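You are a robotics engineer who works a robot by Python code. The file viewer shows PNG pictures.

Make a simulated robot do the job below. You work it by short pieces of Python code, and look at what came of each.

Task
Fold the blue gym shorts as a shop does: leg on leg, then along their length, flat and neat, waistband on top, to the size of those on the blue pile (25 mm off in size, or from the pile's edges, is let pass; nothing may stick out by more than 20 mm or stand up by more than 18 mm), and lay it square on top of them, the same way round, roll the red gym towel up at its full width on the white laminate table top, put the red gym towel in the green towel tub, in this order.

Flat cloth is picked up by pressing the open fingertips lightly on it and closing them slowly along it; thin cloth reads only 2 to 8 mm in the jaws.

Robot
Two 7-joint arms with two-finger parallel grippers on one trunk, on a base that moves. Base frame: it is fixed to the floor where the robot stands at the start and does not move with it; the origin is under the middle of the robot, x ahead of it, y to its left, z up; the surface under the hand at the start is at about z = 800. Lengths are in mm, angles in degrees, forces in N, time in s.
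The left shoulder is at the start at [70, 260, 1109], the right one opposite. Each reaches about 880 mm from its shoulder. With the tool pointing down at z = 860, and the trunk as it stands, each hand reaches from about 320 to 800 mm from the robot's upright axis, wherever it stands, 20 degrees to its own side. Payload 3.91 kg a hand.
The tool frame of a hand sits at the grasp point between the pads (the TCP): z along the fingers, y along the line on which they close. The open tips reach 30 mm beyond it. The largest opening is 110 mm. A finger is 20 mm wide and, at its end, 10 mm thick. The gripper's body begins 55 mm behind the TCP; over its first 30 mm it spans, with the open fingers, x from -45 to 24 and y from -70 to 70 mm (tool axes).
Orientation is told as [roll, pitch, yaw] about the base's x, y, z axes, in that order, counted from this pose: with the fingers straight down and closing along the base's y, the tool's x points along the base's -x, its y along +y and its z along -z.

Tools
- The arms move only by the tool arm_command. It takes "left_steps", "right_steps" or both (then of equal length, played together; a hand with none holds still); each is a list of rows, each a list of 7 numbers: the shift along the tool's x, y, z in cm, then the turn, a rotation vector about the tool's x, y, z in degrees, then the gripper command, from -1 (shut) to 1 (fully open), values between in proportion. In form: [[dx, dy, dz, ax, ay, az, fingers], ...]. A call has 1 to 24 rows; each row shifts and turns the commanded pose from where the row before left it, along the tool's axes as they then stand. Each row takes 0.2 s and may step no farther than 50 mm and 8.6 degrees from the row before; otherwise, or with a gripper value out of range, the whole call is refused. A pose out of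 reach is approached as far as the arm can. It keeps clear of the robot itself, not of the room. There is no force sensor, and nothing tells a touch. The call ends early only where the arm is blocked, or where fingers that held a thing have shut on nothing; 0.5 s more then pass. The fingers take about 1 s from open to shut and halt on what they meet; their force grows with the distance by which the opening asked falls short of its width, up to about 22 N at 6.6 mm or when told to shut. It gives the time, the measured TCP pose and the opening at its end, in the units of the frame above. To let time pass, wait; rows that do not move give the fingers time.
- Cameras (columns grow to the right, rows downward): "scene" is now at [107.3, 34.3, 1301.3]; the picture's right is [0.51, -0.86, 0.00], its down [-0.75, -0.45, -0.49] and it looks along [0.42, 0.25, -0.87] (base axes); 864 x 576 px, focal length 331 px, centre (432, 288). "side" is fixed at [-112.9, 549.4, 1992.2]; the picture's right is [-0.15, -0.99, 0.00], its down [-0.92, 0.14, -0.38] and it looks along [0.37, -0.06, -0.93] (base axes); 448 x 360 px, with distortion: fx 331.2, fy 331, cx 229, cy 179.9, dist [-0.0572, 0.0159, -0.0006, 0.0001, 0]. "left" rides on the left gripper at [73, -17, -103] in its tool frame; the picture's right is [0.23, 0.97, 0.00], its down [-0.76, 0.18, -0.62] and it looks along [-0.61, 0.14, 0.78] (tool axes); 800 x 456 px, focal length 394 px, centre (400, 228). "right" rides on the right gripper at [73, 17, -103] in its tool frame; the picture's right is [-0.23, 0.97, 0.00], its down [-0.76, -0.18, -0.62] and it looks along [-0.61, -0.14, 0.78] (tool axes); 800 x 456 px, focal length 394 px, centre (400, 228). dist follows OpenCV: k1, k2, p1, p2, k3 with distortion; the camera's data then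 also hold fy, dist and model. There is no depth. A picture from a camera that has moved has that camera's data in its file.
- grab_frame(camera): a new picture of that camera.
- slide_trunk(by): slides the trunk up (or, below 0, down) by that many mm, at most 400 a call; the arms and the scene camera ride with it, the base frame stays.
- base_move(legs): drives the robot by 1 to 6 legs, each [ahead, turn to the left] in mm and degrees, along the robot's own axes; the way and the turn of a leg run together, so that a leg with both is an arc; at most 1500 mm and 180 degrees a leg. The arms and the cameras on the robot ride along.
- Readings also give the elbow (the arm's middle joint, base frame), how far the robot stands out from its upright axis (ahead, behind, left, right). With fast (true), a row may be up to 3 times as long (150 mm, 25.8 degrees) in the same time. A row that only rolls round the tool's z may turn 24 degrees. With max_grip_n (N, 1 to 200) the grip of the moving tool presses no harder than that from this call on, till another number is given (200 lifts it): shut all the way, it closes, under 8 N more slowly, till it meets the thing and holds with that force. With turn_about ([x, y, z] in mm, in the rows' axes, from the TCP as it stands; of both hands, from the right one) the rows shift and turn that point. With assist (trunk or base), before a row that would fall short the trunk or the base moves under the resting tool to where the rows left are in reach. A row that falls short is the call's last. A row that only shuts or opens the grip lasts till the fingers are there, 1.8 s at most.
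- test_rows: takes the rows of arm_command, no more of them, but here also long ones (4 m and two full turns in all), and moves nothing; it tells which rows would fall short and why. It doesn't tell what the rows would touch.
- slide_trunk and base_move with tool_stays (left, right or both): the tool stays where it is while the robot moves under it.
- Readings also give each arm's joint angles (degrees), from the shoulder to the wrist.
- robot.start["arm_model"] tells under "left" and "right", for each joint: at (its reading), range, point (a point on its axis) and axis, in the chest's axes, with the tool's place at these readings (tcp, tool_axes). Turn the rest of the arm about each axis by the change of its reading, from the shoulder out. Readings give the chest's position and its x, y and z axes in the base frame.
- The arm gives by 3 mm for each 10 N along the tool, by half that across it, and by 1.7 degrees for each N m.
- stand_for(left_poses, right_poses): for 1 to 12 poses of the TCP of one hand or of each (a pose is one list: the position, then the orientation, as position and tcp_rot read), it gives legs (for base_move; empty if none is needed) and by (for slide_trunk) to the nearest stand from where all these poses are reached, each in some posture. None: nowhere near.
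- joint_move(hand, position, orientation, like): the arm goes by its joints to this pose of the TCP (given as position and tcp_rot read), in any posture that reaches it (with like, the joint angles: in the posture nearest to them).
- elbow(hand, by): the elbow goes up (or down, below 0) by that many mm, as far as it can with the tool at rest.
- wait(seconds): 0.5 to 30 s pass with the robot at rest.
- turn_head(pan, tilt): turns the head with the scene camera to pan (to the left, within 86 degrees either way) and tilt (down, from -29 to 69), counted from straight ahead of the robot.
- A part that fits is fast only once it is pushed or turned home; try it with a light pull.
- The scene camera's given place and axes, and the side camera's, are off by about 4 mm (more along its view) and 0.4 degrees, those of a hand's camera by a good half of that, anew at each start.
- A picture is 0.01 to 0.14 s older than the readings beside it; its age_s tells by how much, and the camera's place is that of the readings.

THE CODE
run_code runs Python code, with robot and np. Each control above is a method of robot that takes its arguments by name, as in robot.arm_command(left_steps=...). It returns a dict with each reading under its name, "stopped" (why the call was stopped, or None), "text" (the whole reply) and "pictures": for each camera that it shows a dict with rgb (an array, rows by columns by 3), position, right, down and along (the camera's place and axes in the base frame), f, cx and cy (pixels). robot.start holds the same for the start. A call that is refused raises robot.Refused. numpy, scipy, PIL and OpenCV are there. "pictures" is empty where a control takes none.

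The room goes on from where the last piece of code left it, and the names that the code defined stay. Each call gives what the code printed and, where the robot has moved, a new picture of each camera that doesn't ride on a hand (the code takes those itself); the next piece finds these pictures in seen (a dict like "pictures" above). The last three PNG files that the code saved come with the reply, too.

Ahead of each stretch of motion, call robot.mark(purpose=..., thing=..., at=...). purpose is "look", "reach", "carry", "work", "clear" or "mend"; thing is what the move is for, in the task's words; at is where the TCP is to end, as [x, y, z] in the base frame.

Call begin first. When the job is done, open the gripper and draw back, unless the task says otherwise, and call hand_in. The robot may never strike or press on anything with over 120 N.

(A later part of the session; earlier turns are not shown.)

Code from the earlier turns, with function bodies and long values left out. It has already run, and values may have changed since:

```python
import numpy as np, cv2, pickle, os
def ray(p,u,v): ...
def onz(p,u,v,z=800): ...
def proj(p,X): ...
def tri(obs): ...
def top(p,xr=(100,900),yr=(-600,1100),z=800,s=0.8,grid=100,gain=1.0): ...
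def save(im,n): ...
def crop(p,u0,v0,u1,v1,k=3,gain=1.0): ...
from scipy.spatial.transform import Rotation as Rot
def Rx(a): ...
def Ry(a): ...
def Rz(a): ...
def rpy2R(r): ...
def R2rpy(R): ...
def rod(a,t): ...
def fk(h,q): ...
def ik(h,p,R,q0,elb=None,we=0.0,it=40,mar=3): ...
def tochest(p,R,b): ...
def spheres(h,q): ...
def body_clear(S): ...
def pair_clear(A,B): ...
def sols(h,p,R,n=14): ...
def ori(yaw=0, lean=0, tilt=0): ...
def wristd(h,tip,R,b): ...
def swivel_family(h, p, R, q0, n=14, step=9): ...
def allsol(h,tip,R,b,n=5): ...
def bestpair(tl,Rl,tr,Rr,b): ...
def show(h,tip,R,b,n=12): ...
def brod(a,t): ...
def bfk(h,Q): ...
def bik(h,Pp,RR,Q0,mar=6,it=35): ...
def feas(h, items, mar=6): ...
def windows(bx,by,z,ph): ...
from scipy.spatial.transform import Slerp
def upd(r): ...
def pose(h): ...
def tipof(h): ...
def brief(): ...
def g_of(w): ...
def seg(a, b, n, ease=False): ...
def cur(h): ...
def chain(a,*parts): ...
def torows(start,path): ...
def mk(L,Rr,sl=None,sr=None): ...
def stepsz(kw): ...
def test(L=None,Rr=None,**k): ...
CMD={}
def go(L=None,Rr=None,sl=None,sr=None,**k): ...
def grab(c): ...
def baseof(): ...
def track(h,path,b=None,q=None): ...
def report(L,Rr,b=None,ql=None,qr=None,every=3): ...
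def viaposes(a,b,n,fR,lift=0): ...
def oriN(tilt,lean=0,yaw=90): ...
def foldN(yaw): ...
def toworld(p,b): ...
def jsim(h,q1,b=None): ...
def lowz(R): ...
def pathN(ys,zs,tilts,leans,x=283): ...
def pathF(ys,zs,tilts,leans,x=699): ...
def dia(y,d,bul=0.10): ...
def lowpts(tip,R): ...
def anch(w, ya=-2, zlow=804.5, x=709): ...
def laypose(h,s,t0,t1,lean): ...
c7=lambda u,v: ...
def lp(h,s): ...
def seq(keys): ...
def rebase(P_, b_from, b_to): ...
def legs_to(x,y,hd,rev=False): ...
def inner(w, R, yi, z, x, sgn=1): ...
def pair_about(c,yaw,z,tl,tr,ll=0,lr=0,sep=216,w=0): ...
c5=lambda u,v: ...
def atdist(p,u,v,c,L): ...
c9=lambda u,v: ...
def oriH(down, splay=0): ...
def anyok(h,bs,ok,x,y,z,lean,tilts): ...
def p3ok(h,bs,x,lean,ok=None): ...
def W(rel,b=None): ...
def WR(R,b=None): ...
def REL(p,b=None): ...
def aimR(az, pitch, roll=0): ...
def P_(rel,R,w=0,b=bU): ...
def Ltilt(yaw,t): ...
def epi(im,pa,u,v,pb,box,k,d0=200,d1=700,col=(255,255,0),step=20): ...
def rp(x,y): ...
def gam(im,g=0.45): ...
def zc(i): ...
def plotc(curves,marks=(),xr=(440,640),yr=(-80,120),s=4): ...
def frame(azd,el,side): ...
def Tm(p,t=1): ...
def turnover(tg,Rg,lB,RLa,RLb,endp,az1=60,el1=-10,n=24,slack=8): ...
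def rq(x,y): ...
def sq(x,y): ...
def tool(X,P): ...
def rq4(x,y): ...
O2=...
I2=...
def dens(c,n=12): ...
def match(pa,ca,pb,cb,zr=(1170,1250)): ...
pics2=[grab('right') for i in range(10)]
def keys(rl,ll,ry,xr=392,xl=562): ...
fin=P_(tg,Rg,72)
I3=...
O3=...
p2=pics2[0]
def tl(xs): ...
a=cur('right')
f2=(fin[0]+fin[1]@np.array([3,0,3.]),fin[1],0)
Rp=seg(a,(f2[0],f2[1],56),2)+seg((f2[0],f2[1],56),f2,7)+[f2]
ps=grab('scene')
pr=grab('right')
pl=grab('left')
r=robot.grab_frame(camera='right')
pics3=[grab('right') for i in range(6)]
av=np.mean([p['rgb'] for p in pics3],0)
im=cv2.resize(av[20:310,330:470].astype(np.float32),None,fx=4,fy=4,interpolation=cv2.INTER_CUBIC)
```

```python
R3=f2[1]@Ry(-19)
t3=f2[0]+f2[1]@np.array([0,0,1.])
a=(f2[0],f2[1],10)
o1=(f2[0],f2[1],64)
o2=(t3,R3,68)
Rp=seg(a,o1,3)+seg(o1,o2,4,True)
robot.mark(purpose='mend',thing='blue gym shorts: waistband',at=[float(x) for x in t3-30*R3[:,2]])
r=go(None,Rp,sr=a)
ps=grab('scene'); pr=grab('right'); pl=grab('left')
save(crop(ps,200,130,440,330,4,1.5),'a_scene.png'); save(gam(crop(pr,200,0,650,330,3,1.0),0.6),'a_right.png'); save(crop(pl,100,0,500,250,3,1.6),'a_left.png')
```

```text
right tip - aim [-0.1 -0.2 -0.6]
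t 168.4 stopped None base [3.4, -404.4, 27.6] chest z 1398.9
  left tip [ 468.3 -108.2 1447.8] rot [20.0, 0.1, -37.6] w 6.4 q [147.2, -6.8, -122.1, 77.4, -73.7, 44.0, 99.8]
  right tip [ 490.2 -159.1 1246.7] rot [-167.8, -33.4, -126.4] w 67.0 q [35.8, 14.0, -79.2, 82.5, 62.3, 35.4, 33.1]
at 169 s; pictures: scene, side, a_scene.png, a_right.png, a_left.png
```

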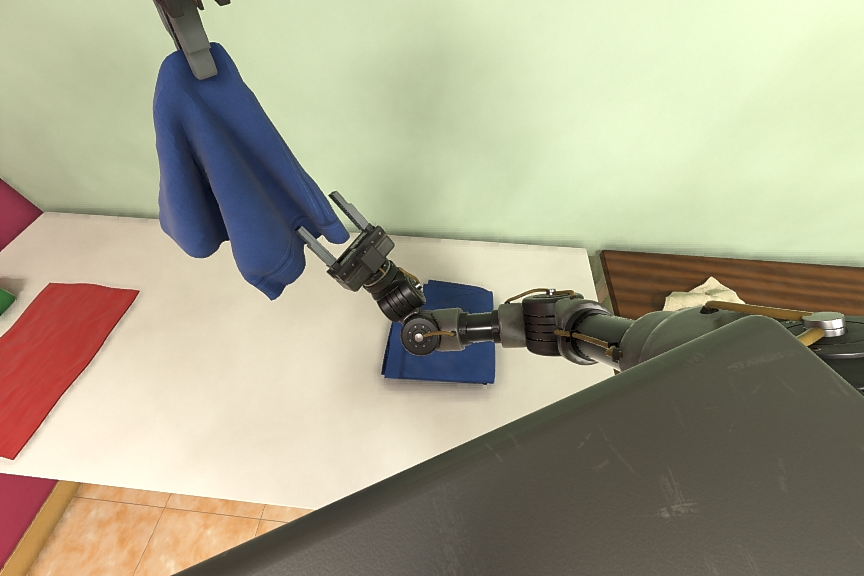

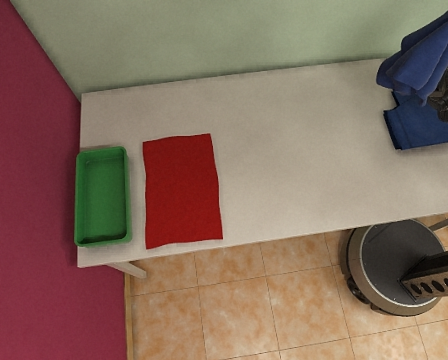

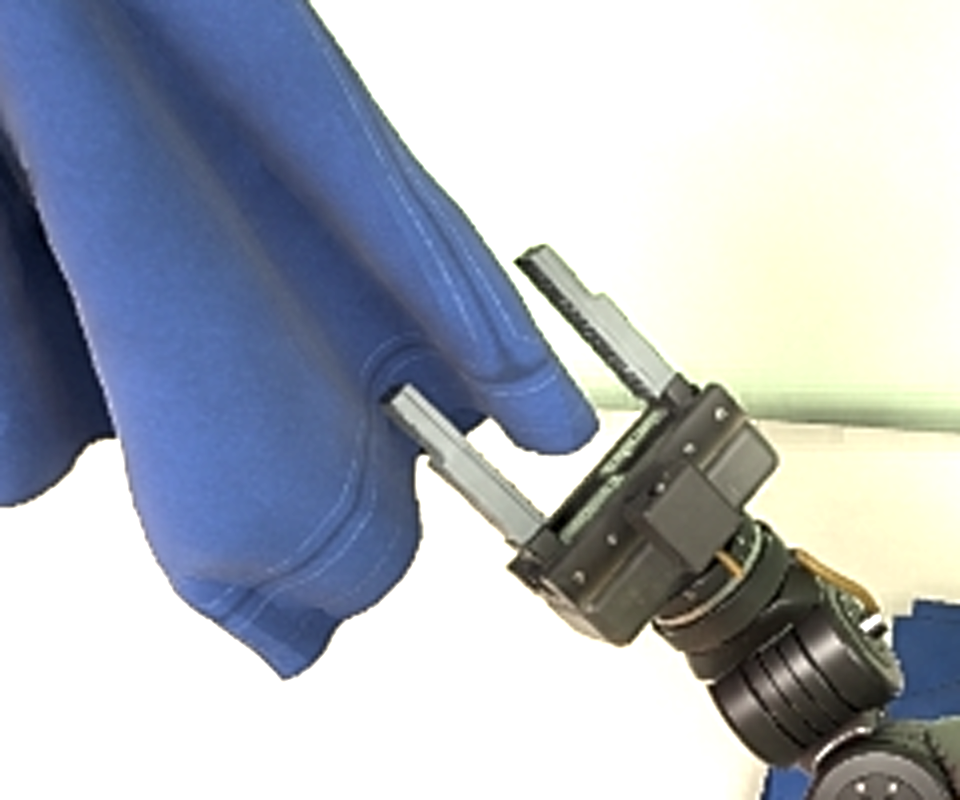

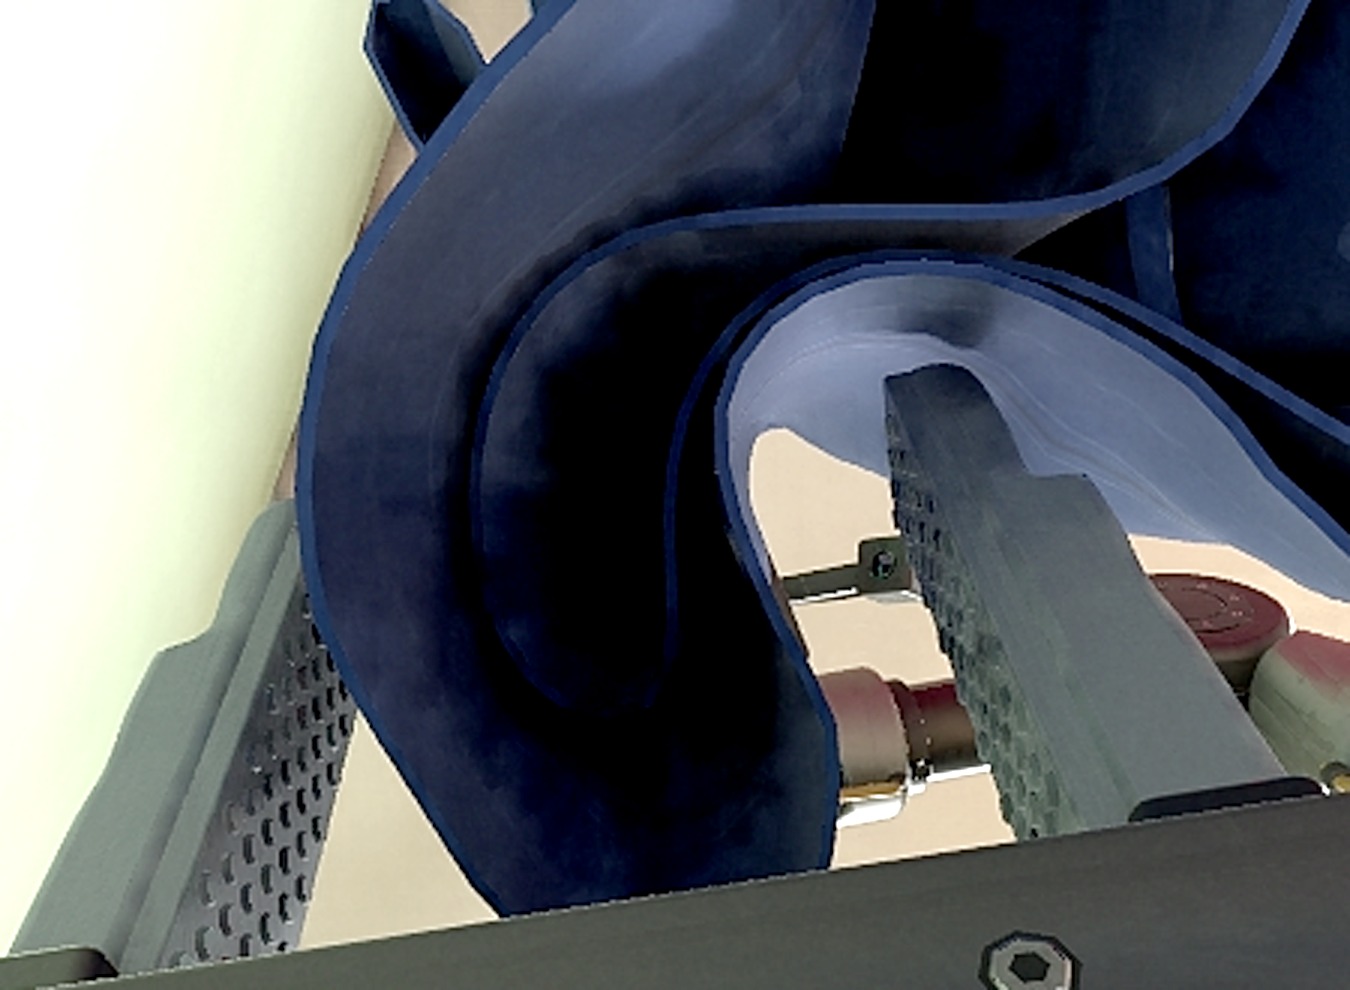

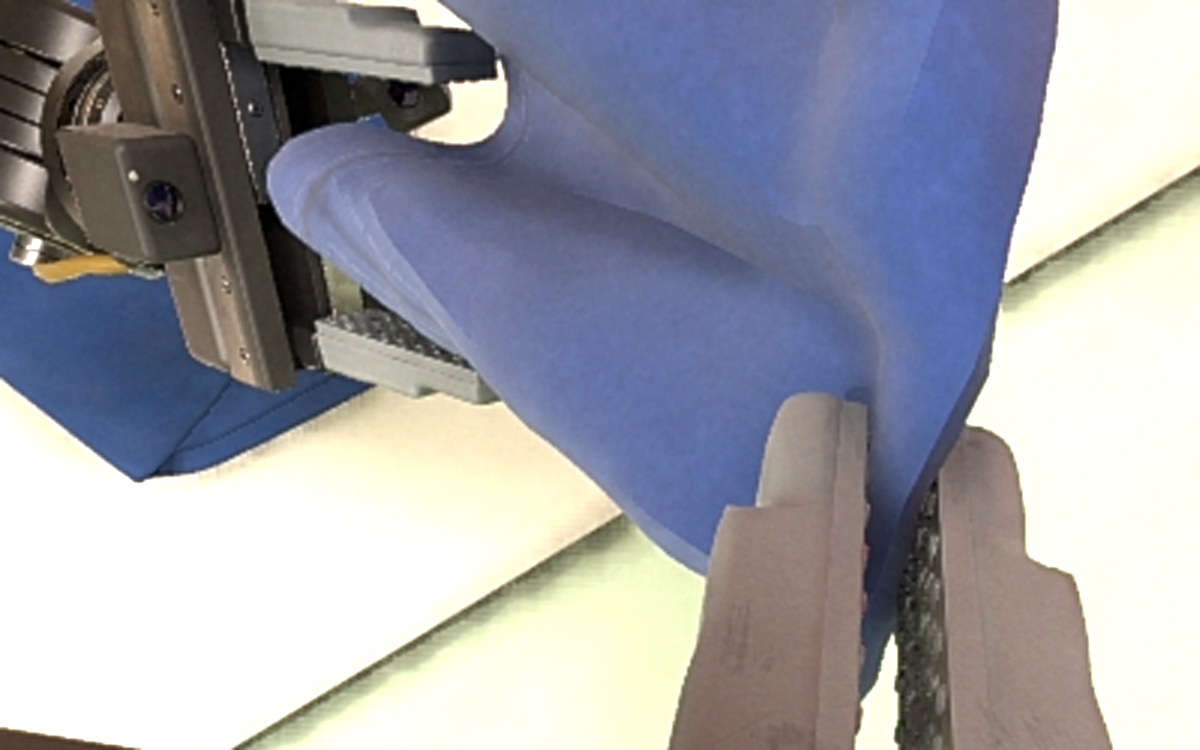

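```python
a=cur('right')
f3=(t3+R3@np.array([0,-2,2.]),R3,0)
Rp=seg(a,(f3[0],R3,50),2)+seg((f3[0],R3,50),f3,6)+[f3]
robot.mark(purpose='reach',thing='blue gym shorts: waistband',at=[float(x) for x in f3[0]-30*R3[:,2]])
r=go(None,Rp)
ps=grab('scene'); pr=grab('right'); pl=grab('left')
save(crop(ps,200,130,440,330,4,1.5),'a_scene.png'); save(gam(crop(pr,200,0,650,330,3,1.5),0.6),'a_right.png'); save(crop(pl,100,0,500,250,3,1.6),'a_left.png')
```

```text
right tip - aim [0.7 0.5 0.6]
t 172.6 stopped None base [3.4, -404.4, 27.6] chest z 1398.9
  left tip [ 468.3 -108.2 1447.8] rot [20.0, 0.1, -37.6] w 6.4 q [147.2, -6.7, -122.1, 77.5, -73.7, 44.0, 99.8]
  right tip [ 493.  -158.3 1249.9] rot [-167.8, -33.6, -125.9] w 9.4 q [36.2, 14.3, -78.9, 82.9, 61.5, 35.0, 33.5]
at 173 s; pictures: scene, side, a_scene.png, a_right.png, a_left.png
```

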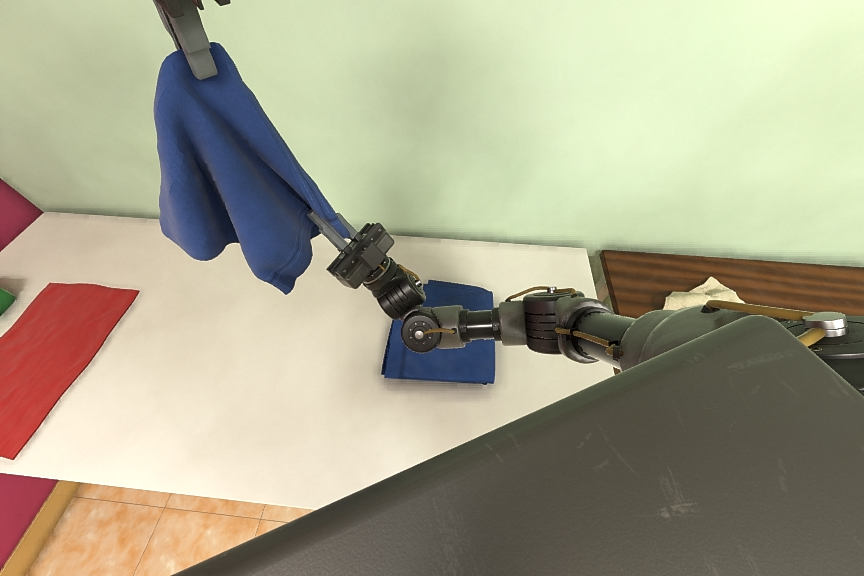

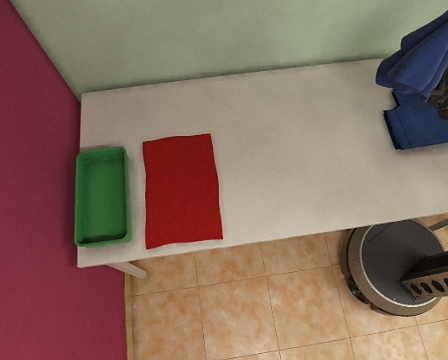

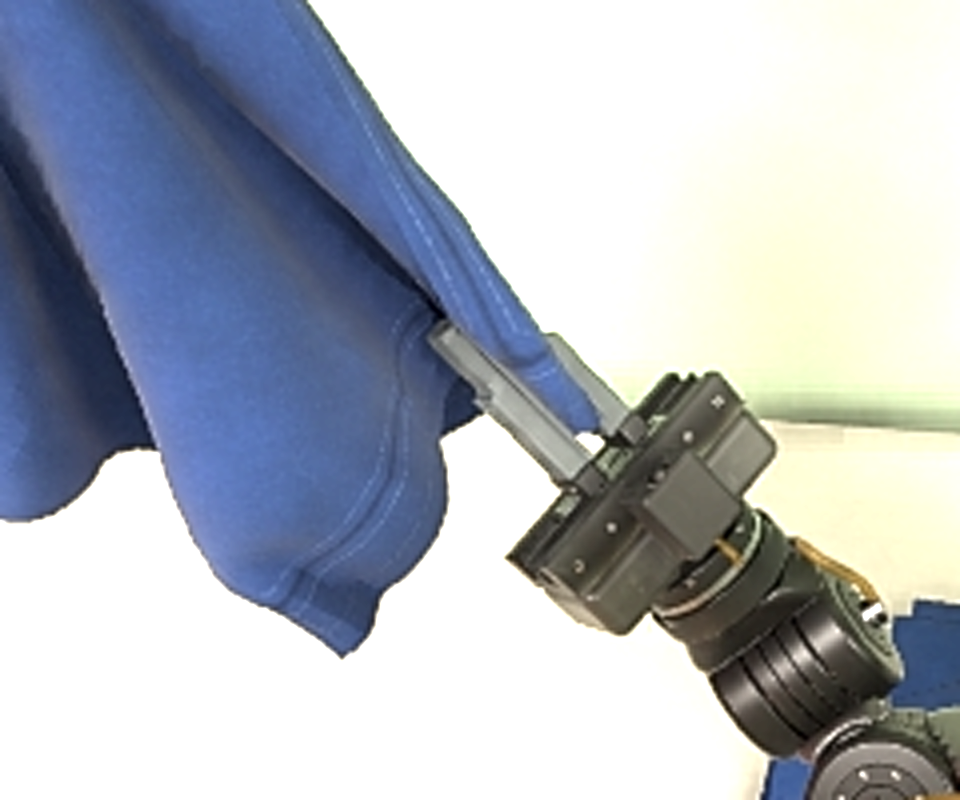

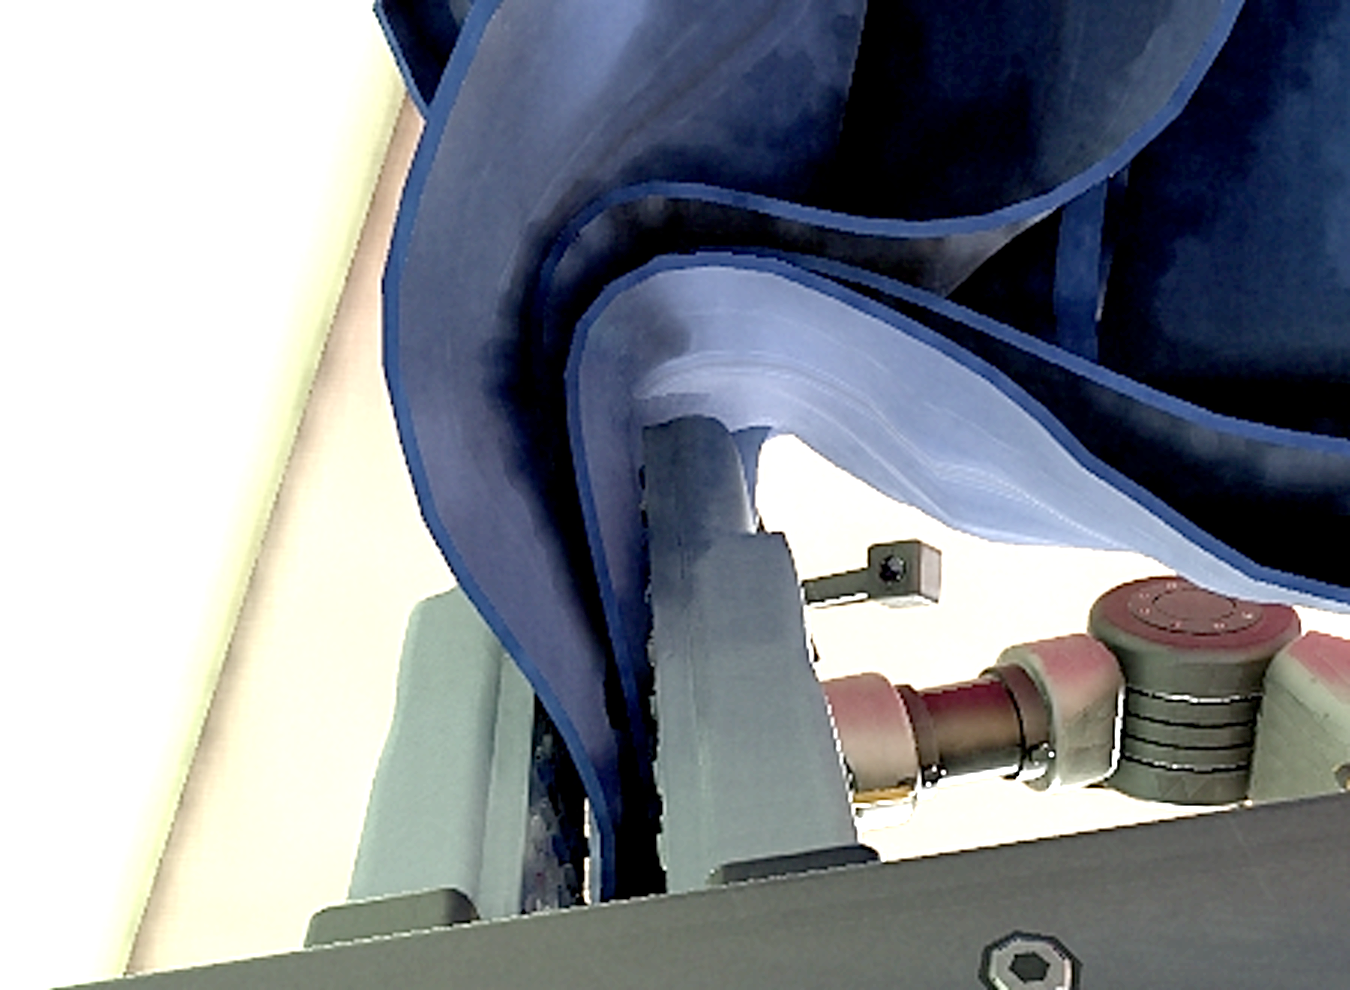

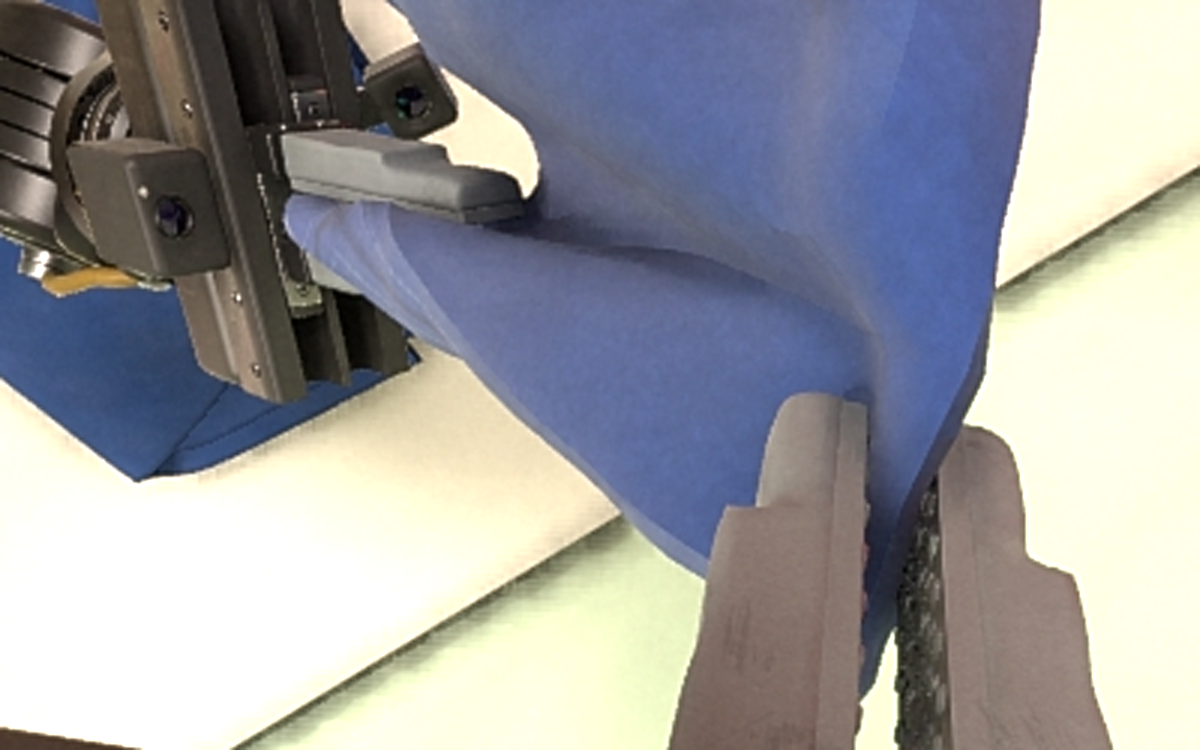

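```python
def turnover(tg,Rg,lB,RLa,RLb,endp,az1=60,el1=-10,n=24,slack=6,off=25):
    d0=lB-tg; rad=np.linalg.norm(d0); az0=np.degrees(np.arctan2(d0[1],d0[0])); el0=np.degrees(np.arcsin(d0[2]/rad))
    s=np.arange(1,n+1)/n; s=0.6*s+0.4*(3*s*s-2*s**3)
    Re=aimR(az1,el1-off)
    sr=Slerp([0,1],Rot.from_matrix([Rg,Re])); sl=Slerp([0,1],Rot.from_matrix([RLa,RLb]))
    Lp=[];Rp=[]
    for t in s:
        t=min(t,1);c=tg*(1-t)+np.array(endp)*t;a=np.radians(az0+(az1-az0)*min(1,2*t));e=np.radians(el0+(el1-el0)*t)
        rr=rad-slack*min(1,4*t)
        Lp.append(P_(c+rr*np.array([np.cos(e)*np.cos(a),np.cos(e)*np.sin(a),np.sin(e)]),sl(t).as_matrix(),0));Rp.append(P_(c,sr(t).as_matrix(),0))
    return Lp,Rp
tg=REL(tipof('right'));Rg=Rz(-27.6)@pose('right')[1];lB=REL(tipof('left'));RLa=Rz(-27.6)@pose('left')[1]
print(tg,lB,np.linalg.norm(lB-tg))
for endp,az1,el1 in [((520,-35,1420),62,-20),((540,-50,1400),65,-15)]:
    L2,R2=turnover(tg,Rg,lB,RLa,Ltilt(295,10),endp,az1=az1,el1=el1)
    print(REL(L2[-1][0]).round());report(L2,R2,every=3)
    test(L2,R2)
```

```text
[ 547.86657867   -8.7593537  1249.92331378] [ 549.22454746   47.06123597 1447.80926431] 205.61281995063098
[ 608.  131. 1352.]
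0 [150, -7, -127, 80, -67, 47, 103] 0 [35, 17, -75, 89, 54, 33, 29] 0 pair 219 body 13 57
3 [149, -3, -128, 81, -67, 47, 100] 0 [34, 24, -71, 103, 40, 19, 22] 0 pair 212 body 21 74
6 [148, 0, -130, 79, -67, 46, 96] 0 [36, 31, -68, 117, 29, -1, 22] 0 pair 204 body 27 91
9 [144, 1, -132, 75, -68, 46, 91] 0 [44, 37, -65, 128, 15, -23, 34] 0 pair 197 body 30 106
12 [140, 2, -132, 71, -68, 46, 87] 0 [64, 42, -67, 133, -9, -36, 66] 0 pair 180 body 32 121
15 [138, 4, -131, 73, -68, 44, 88] 0 [89, 43, -73, 132, -37, -30, 103] 0 pair 157 body 38 124
18 [136, 6, -129, 76, -66, 42, 91] 0 [105, 39, -77, 127, -50, -13, 119] 0 pair 136 body 42 118
21 [135, 7, -128, 78, -65, 40, 93] 0 [116, 36, -83, 118, -54, 4, 123] 0 pair 118 body 44 109
23 [134, 7, -127, 80, -65, 39, 95] 0 [122, 33, -87, 113, -55, 12, 124] 0 pair 110 body 45 102
left_steps 24 max mm 11.5 max deg 0.6
right_steps 24 max mm 11.3 max deg 5.1
every row is in reach
[ 621.  125. 1348.]
0 [150, -7, -127, 80, -67, 47, 103] 0 [35, 17, -75, 88, 54, 33, 29] 0 pair 219 body 13 56
3 [149, -4, -128, 80, -67, 47, 100] 0 [34, 24, -71, 102, 40, 20, 23] 0 pair 213 body 20 74
6 [147, -1, -130, 79, -67, 46, 97] 0 [36, 31, -68, 114, 29, 3, 24] 0 pair 205 body 25 91
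9 [144, 0, -131, 74, -68, 46, 92] 0 [43, 37, -65, 124, 16, -16, 35] 0 pair 199 body 28 108
12 [140, 1, -132, 70, -68, 46, 88] 0 [59, 43, -65, 129, -5, -28, 60] 0 pair 186 body 30 122
15 [137, 3, -131, 71, -68, 44, 88] 0 [79, 45, -68, 129, -30, -25, 90] 0 pair 165 body 35 128
18 [135, 4, -130, 73, -67, 42, 90] 0 [94, 43, -71, 124, -46, -12, 107] 0 pair 146 body 39 125
21 [134, 5, -129, 74, -65, 41, 92] 0 [106, 40, -77, 117, -53, 2, 113] 0 pair 129 body 41 118
23 [133, 5, -128, 75, -65, 40, 93] 0 [112, 38, -81, 113, -54, 10, 114] 0 pair 121 body 42 114
left_steps 24 max mm 11.4 max deg 0.6
right_steps 24 max mm 10.3 max deg 4.9
every row is in reach
at 173 s; pictures: scene, side
```

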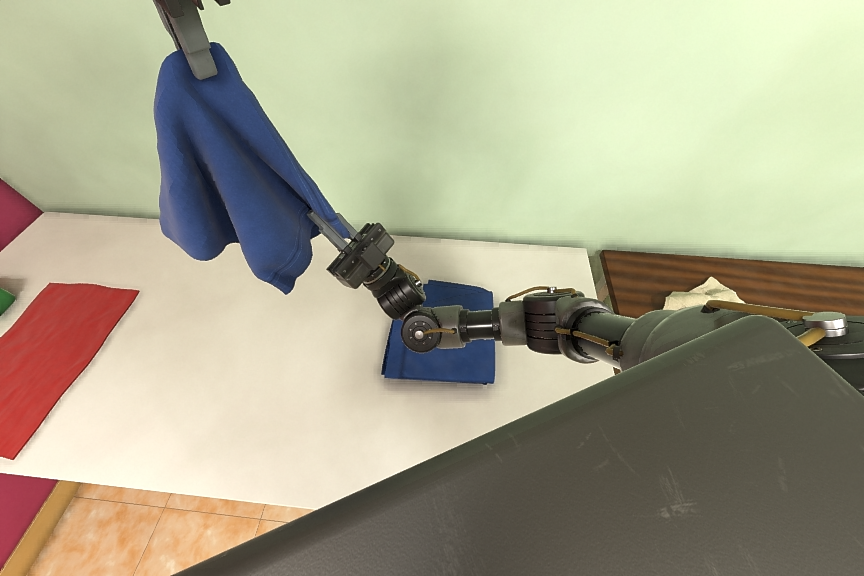

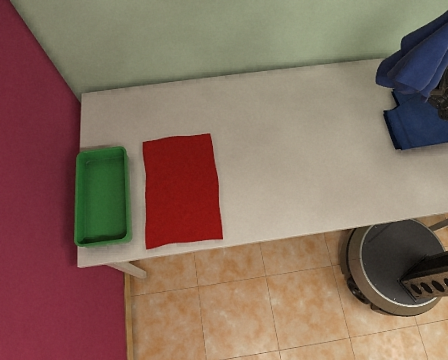

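```python
L2,R2=turnover(tg,Rg,lB,RLa,Ltilt(295,10),(530,-45,1410),az1=64,el1=-15)
robot.mark(purpose='work',thing='blue gym shorts',at=[float(x) for x in R2[-1][0]-30*R2[-1][1][:,2]])
r=go(L2,R2)
ps=grab('scene'); pr=grab('right'); pl=grab('left')
save(crop(ps,100,0,500,360,2,1.5),'a_scene.png'); save(gam(pr['rgb'],0.6),'a_right.png'); save(gam(pl['rgb'],0.7),'a_left.png')
```

```text
left tip - aim [ 0.5 -1.   0.2]
right tip - aim [ 0.3 -0.9 -1.1]
t 178.3 stopped None base [3.4, -404.4, 27.6] chest z 1398.9
  left tip [ 489.1   -7.  1358.6] rot [8.9, -4.5, -37.5] w 6.6 q [134.0, 6.0, -127.0, 76.3, -65.9, 40.4, 93.3]
  right tip [ 494.2 -199.6 1408.9] rot [-0.1, -50.3, 91.5] w 5.9 q [121.3, 37.8, -93.2, 115.3, -44.6, 10.0, 119.6]
at 179 s; pictures: scene, side, a_scene.png, a_right.png, a_left.png
```

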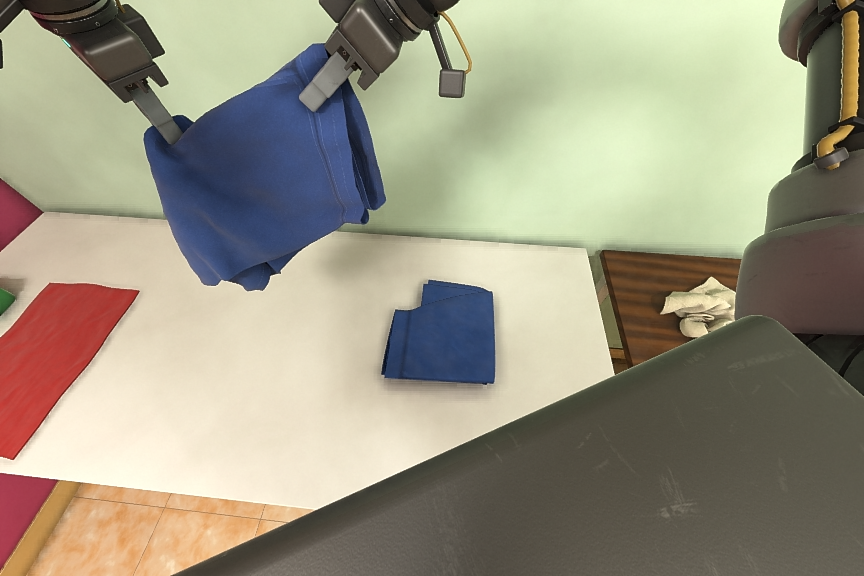

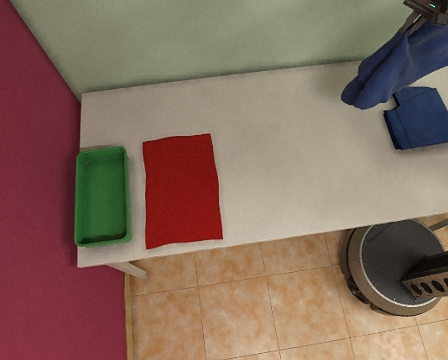

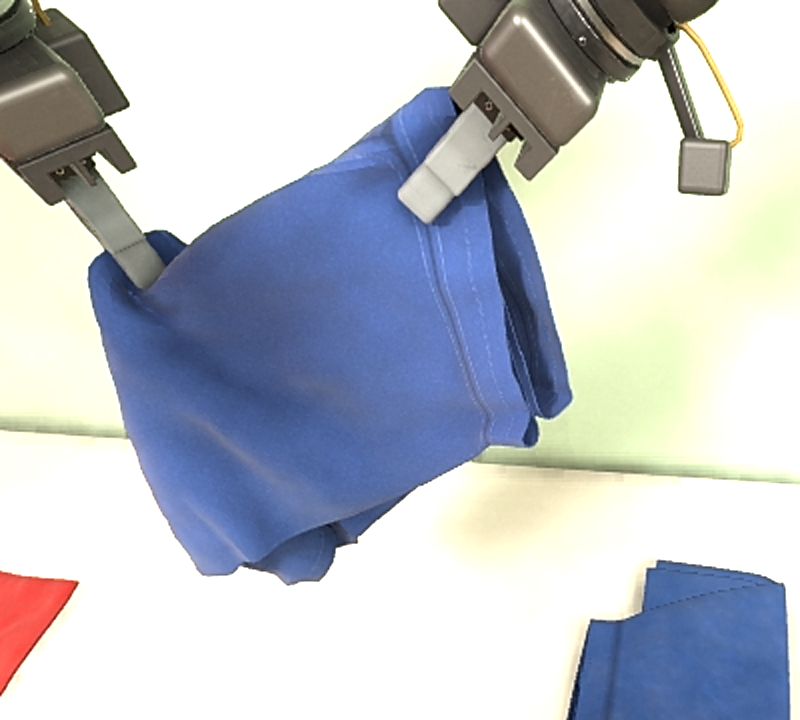

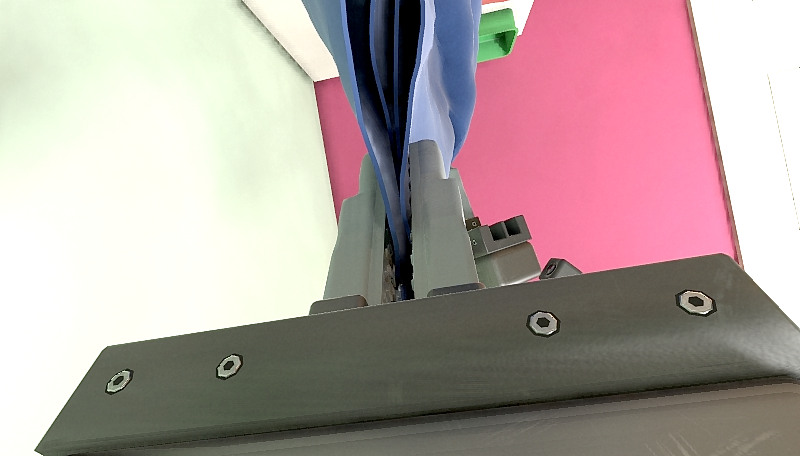

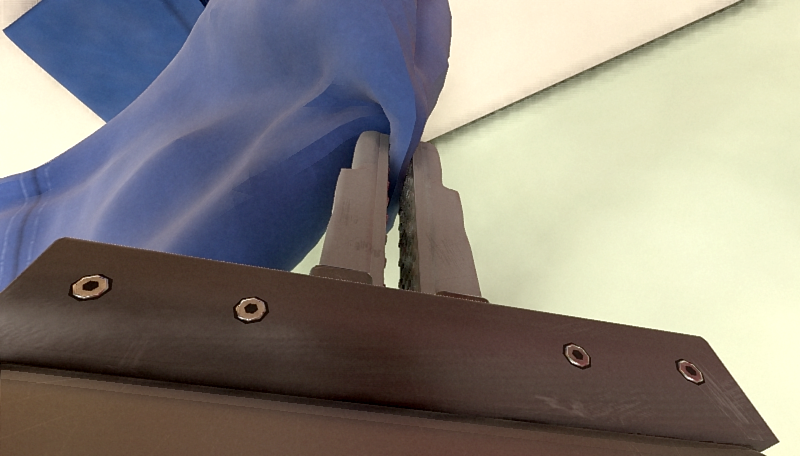

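```python
save(crop(ps,280,30,410,250,5,1.6),'a_scene.png'); save(gam(crop(pr,290,0,500,310,4),0.55),'a_right.png')
Pr=cur('right')
def onplane(p,u,v,P,yoff=0):
    o,d=ray(p,u,v);nrm=P[1][:,1];t=((P[0]+yoff*nrm-o)@nrm)/(d@nrm);return o+t*d
for nm,(u,v),yo in [('fold top',(322,44),0),('near end',(366,222),12),('near end seam',(344,222),12),('far end',(380,207),-20),('seam at tip',(316,112),4),('edge',(345,95),5),('L tip',(176,140),0)]:
    X=onplane(ps,u,v,Pr,yo);print(nm,REL(X).round(),tool(X,Pr))
```

```text
fold top [ 517.  -73. 1468.] [-26.1  -0.  -60.5]
near end [ 502.  -75. 1239.] [155.1  12.   78.7]
near end seam [ 518.  -44. 1237.] [134.6  12.  106.9]
far end [ 524. -105. 1242.] [163.7 -20.   63.8]
seam at tip [ 524.  -49. 1402.] [9.1 4.  0.2]
edge [ 506.  -83. 1422.] [ 18.    5.  -42.5]
L tip [ 615.  127. 1357.] [-83.2  -0.  181.9]
at 179 s; pictures: a_scene.png, a_right.png
```

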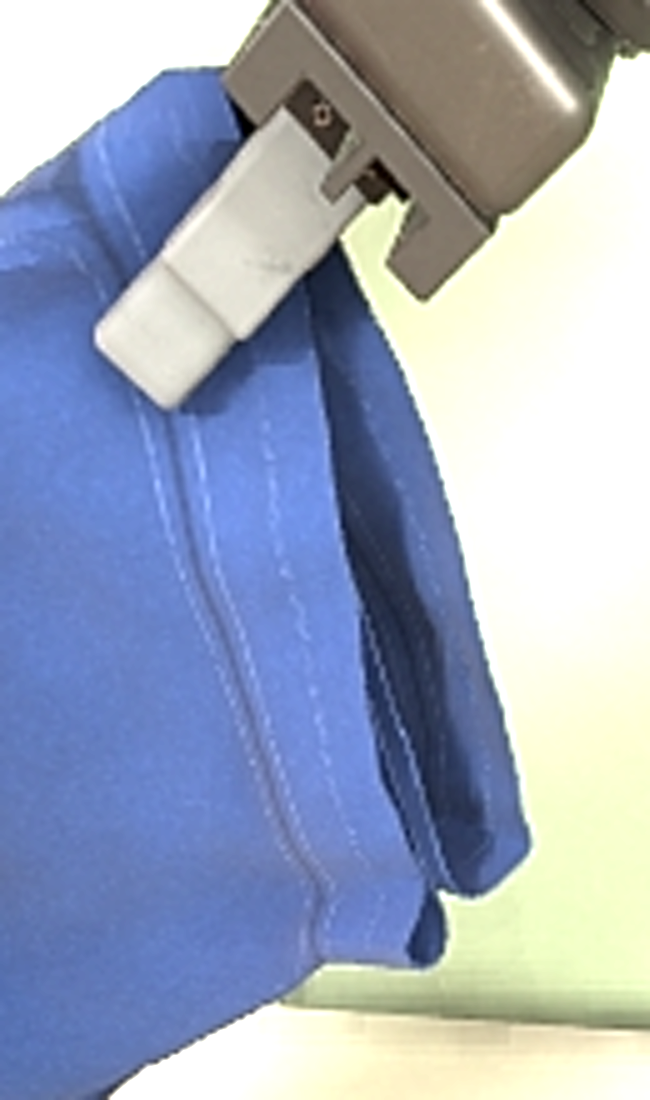

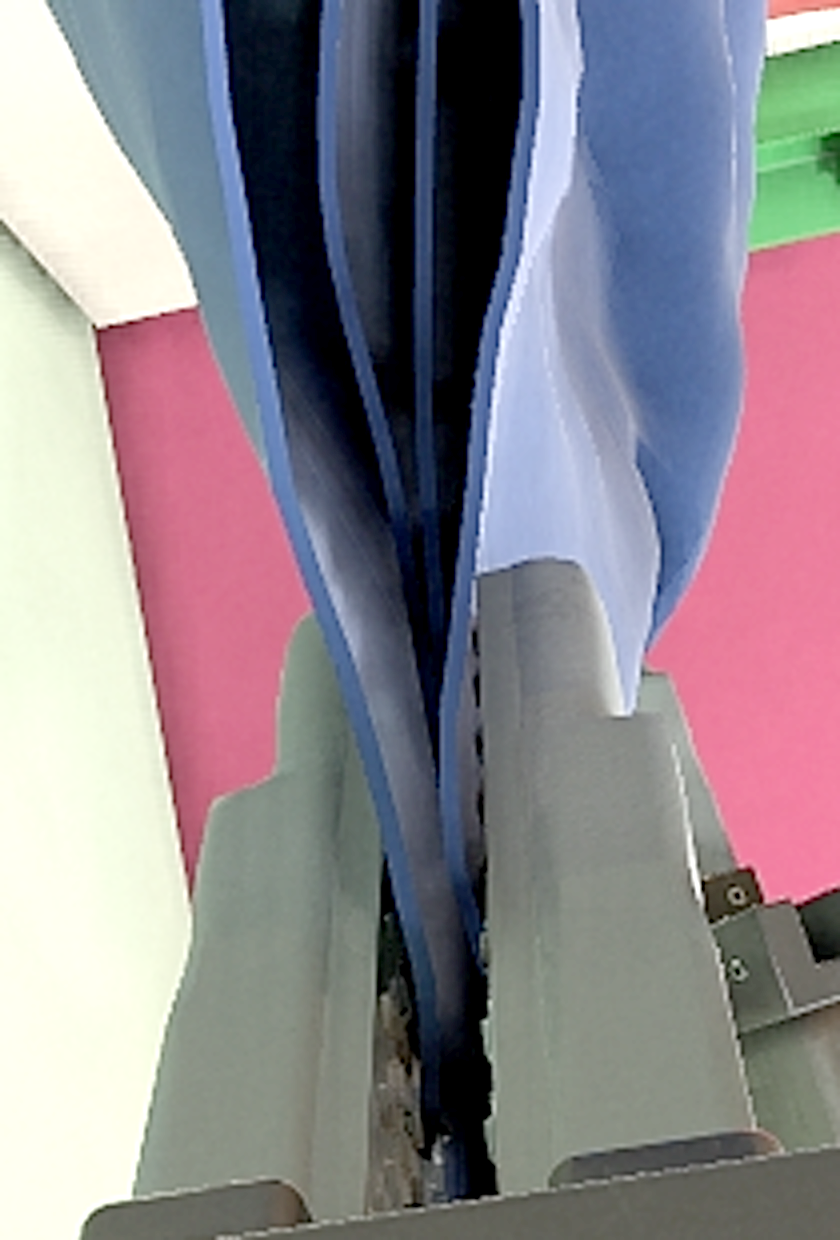

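```python
def ease(n,k=0.4):
    s=np.arange(1,n+1)/n; return np.minimum((1-k)*s+k*(3*s*s-2*s**3),1)
rA=np.array([530,-45,1410.]); rB=np.array([515,-55,1430.])
N=36
Rp=[];Lp=[]
lrel0=REL(CMD['left'][0]); RL1=Ltilt(295,10)
def larc(el,c,rr=196): return c+rr*np.array([np.cos(np.radians(el))*np.cos(np.radians(64)),np.cos(np.radians(el))*np.sin(np.radians(64)),np.sin(np.radians(el))])
stand=np.array([590,235,1330.]); RS=aimR(-105,-45)
for i in range(1,N+1):
    pit=np.interp(i,[0,1,6,14,N],[-40,-42,-65,-90,-90]); yaw=np.interp(i,[0,8,10,N-2,N-1,N],[64,64,72,246,252,255])
    c=rA+(rB-rA)*min(1,i/14)
    Rp.append(P_(c,aimR(yaw,pit),0))
    if i<=6:
        Lp.append(P_(larc(np.interp(i,[0,1,6],[-15,-17,-36]),c),RL1,0))
k6=Lp[-1]; k7=(k6[0],k6[1],25); k8=(k6[0]-k6[1][:,2]*25+WR(np.eye(3))@[4,10,0],k6[1],45)
Lp+=[k7,(k6[0],k6[1],40)]+seg((k6[0],k6[1],40),k8,2)
k9=P_(REL(k8[0])+[5,50,35],RL1,70)
Lp+=seg(k8,k9,3)
Lp+=seg(k9,P_(stand,RS,100),12,True)
Lp+=[Lp[-1]]*(N-len(Lp))
report(Lp,Rp,every=3)
kw=mk(Lp,Rp);stepsz(kw)
```

```text
0 [134, 6, -127, 78, -65, 40, 95] 0 [122, 37, -93, 114, -47, 12, 120] 0 pair 113 body 42 109
3 [132, 6, -125, 83, -63, 35, 100] 0 [130, 28, -98, 105, -56, 25, 119] 0 pair 92 body 44 89
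6 [130, 6, -123, 85, -62, 32, 104] 0 [137, 19, -107, 96, -58, 37, 116] 0 pair 79 body 44 68
9 [133, 6, -124, 84, -63, 35, 102] 0 [142, 10, -117, 87, -59, 50, 104] 0 pair 80 body 43 49
12 [137, 10, -127, 83, -65, 39, 95] 0 [146, -1, -127, 79, -61, 62, 75] 0 pair 116 body 51 26
15 [134, 20, -124, 86, -62, 39, 86] 0 [147, -4, -130, 78, -62, 64, 51] 0 pair 138 body 72 20
18 [129, 30, -120, 84, -58, 45, 70] 0 [147, -4, -130, 78, -62, 64, 29] 0 pair 189 body 95 20
21 [124, 35, -121, 77, -55, 58, 52] 0 [147, -4, -130, 78, -62, 64, 8] 0 pair 244 body 106 20
24 [121, 35, -125, 70, -53, 70, 39] 0 [147, -4, -130, 78, -62, 64, -14] 0 pair 282 body 107 20
27 [121, 35, -125, 69, -54, 70, 39] 0 [147, -4, -130, 78, -62, 64, -36] 0 pair 290 body 107 20
30 [121, 35, -125, 69, -54, 70, 38] 0 [147, -4, -130, 78, -62, 64, -58] 0 pair 272 body 107 20
33 [121, 35, -125, 69, -54, 70, 38] 0 [147, -4, -130, 78, -62, 64, -79] 0 pair 264 body 107 20
35 [121, 35, -125, 69, -54, 70, 38] 0 [147, -4, -129, 78, -63, 64, -89] 0 pair 264 body 107 20
left_steps 36 max mm 20.4 max deg 6.2
right_steps 36 max mm 3.6 max deg 7.9
at 179 s; pictures: none, as the robot has not moved
```

```python
robot.mark(purpose='clear',thing='blue gym shorts',at=[float(x) for x in Lp[13][0]-30*Lp[13][1][:,2]])
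r=go(Lp[:14],Rp[:14])
ps=grab('scene'); pr=grab('right'); pl=grab('left')
save(crop(ps,100,0,500,400,2,1.5),'a_scene.png'); save(gam(pr['rgb'],0.6),'a_right.png'); save(gam(pl['rgb'],0.7),'a_left.png')
```

```text
left tip - aim [-0.6  2.  -0.8]
right tip - aim [-1.2  0.5  1.1]
t 183.2 stopped None base [3.4, -404.4, 27.6] chest z 1398.6
  left tip [ 459.2   13.8 1360.5] rot [8.2, -5.9, -39.7] w 69.8 q [136.4, 12.8, -126.9, 84.3, -63.6, 38.8, 92.8]
  right tip [ 484.1 -214.1 1431.1] rot [0.2, -0.2, 128.5] w 5.8 q [145.1, -3.4, -126.3, 75.5, -69.3, 62.8, 61.1]
at 184 s; pictures: scene, side, a_scene.png, a_right.png, a_left.png
```

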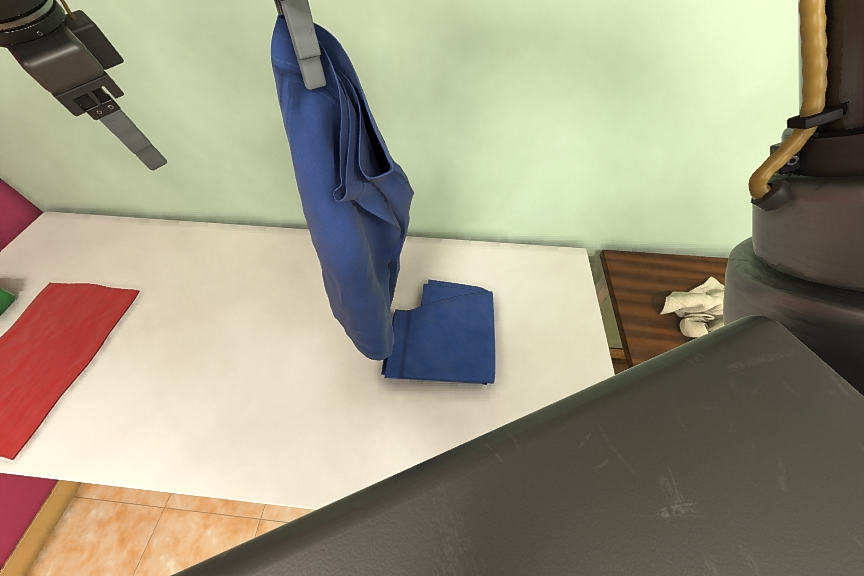

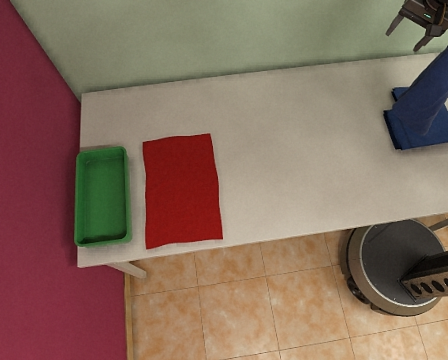

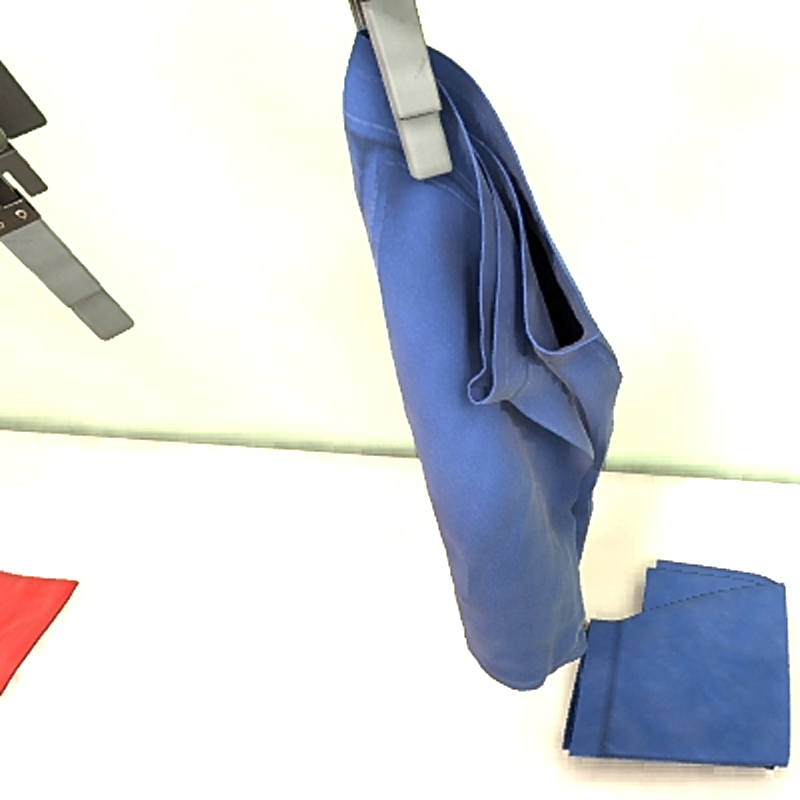

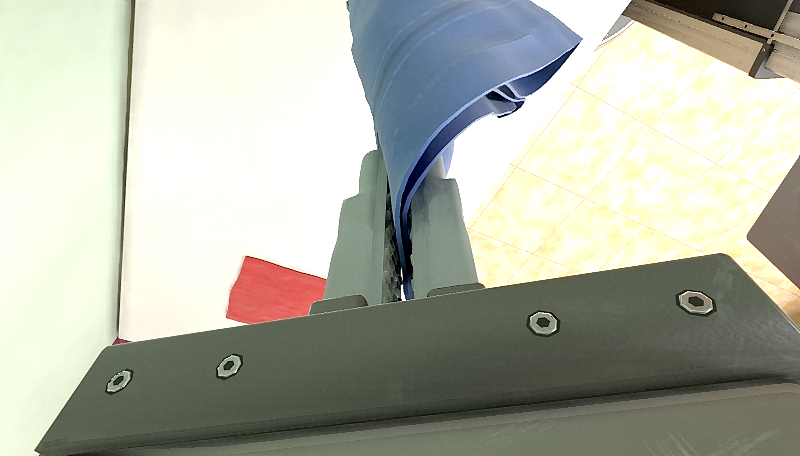

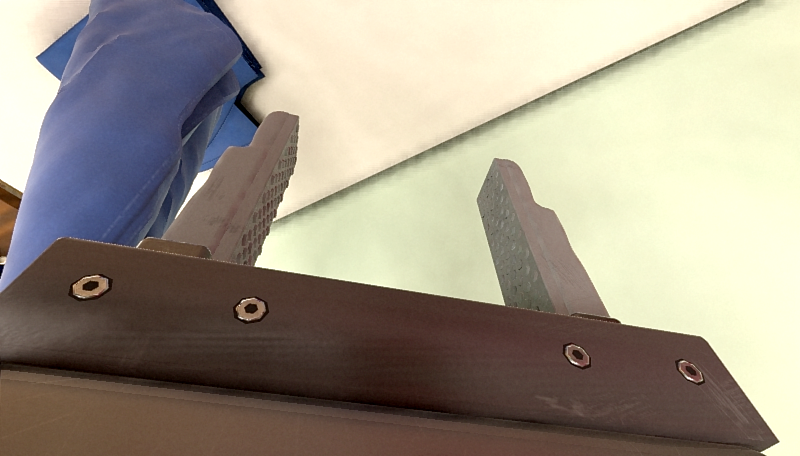

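```python
save(crop(ps,260,10,430,250,5,1.7),'a_scene.png'); save(gam(crop(pr,340,0,600,200,5),0.6),'a_right.png')
Pr=cur('right')
for nm,a,b in [('far corner',(398.5,166.5),(581,40)),('near bulb',(335,197),(521,108))]:
    X,e=tri([(ps,*a),(pr,*b)]);print(nm,REL(X).round(),tool(X,Pr),e)
psH,prH,PrH=ps,pr,Pr
```

```text
far corner [ 429.  -99. 1379.] [28.1 91.6 52.7] [15.5, 15.5]
near bulb [ 444.  -39. 1343.] [-27.2  65.4  88.6] [0.1, 0.1]
at 184 s; pictures: a_scene.png, a_right.png
```

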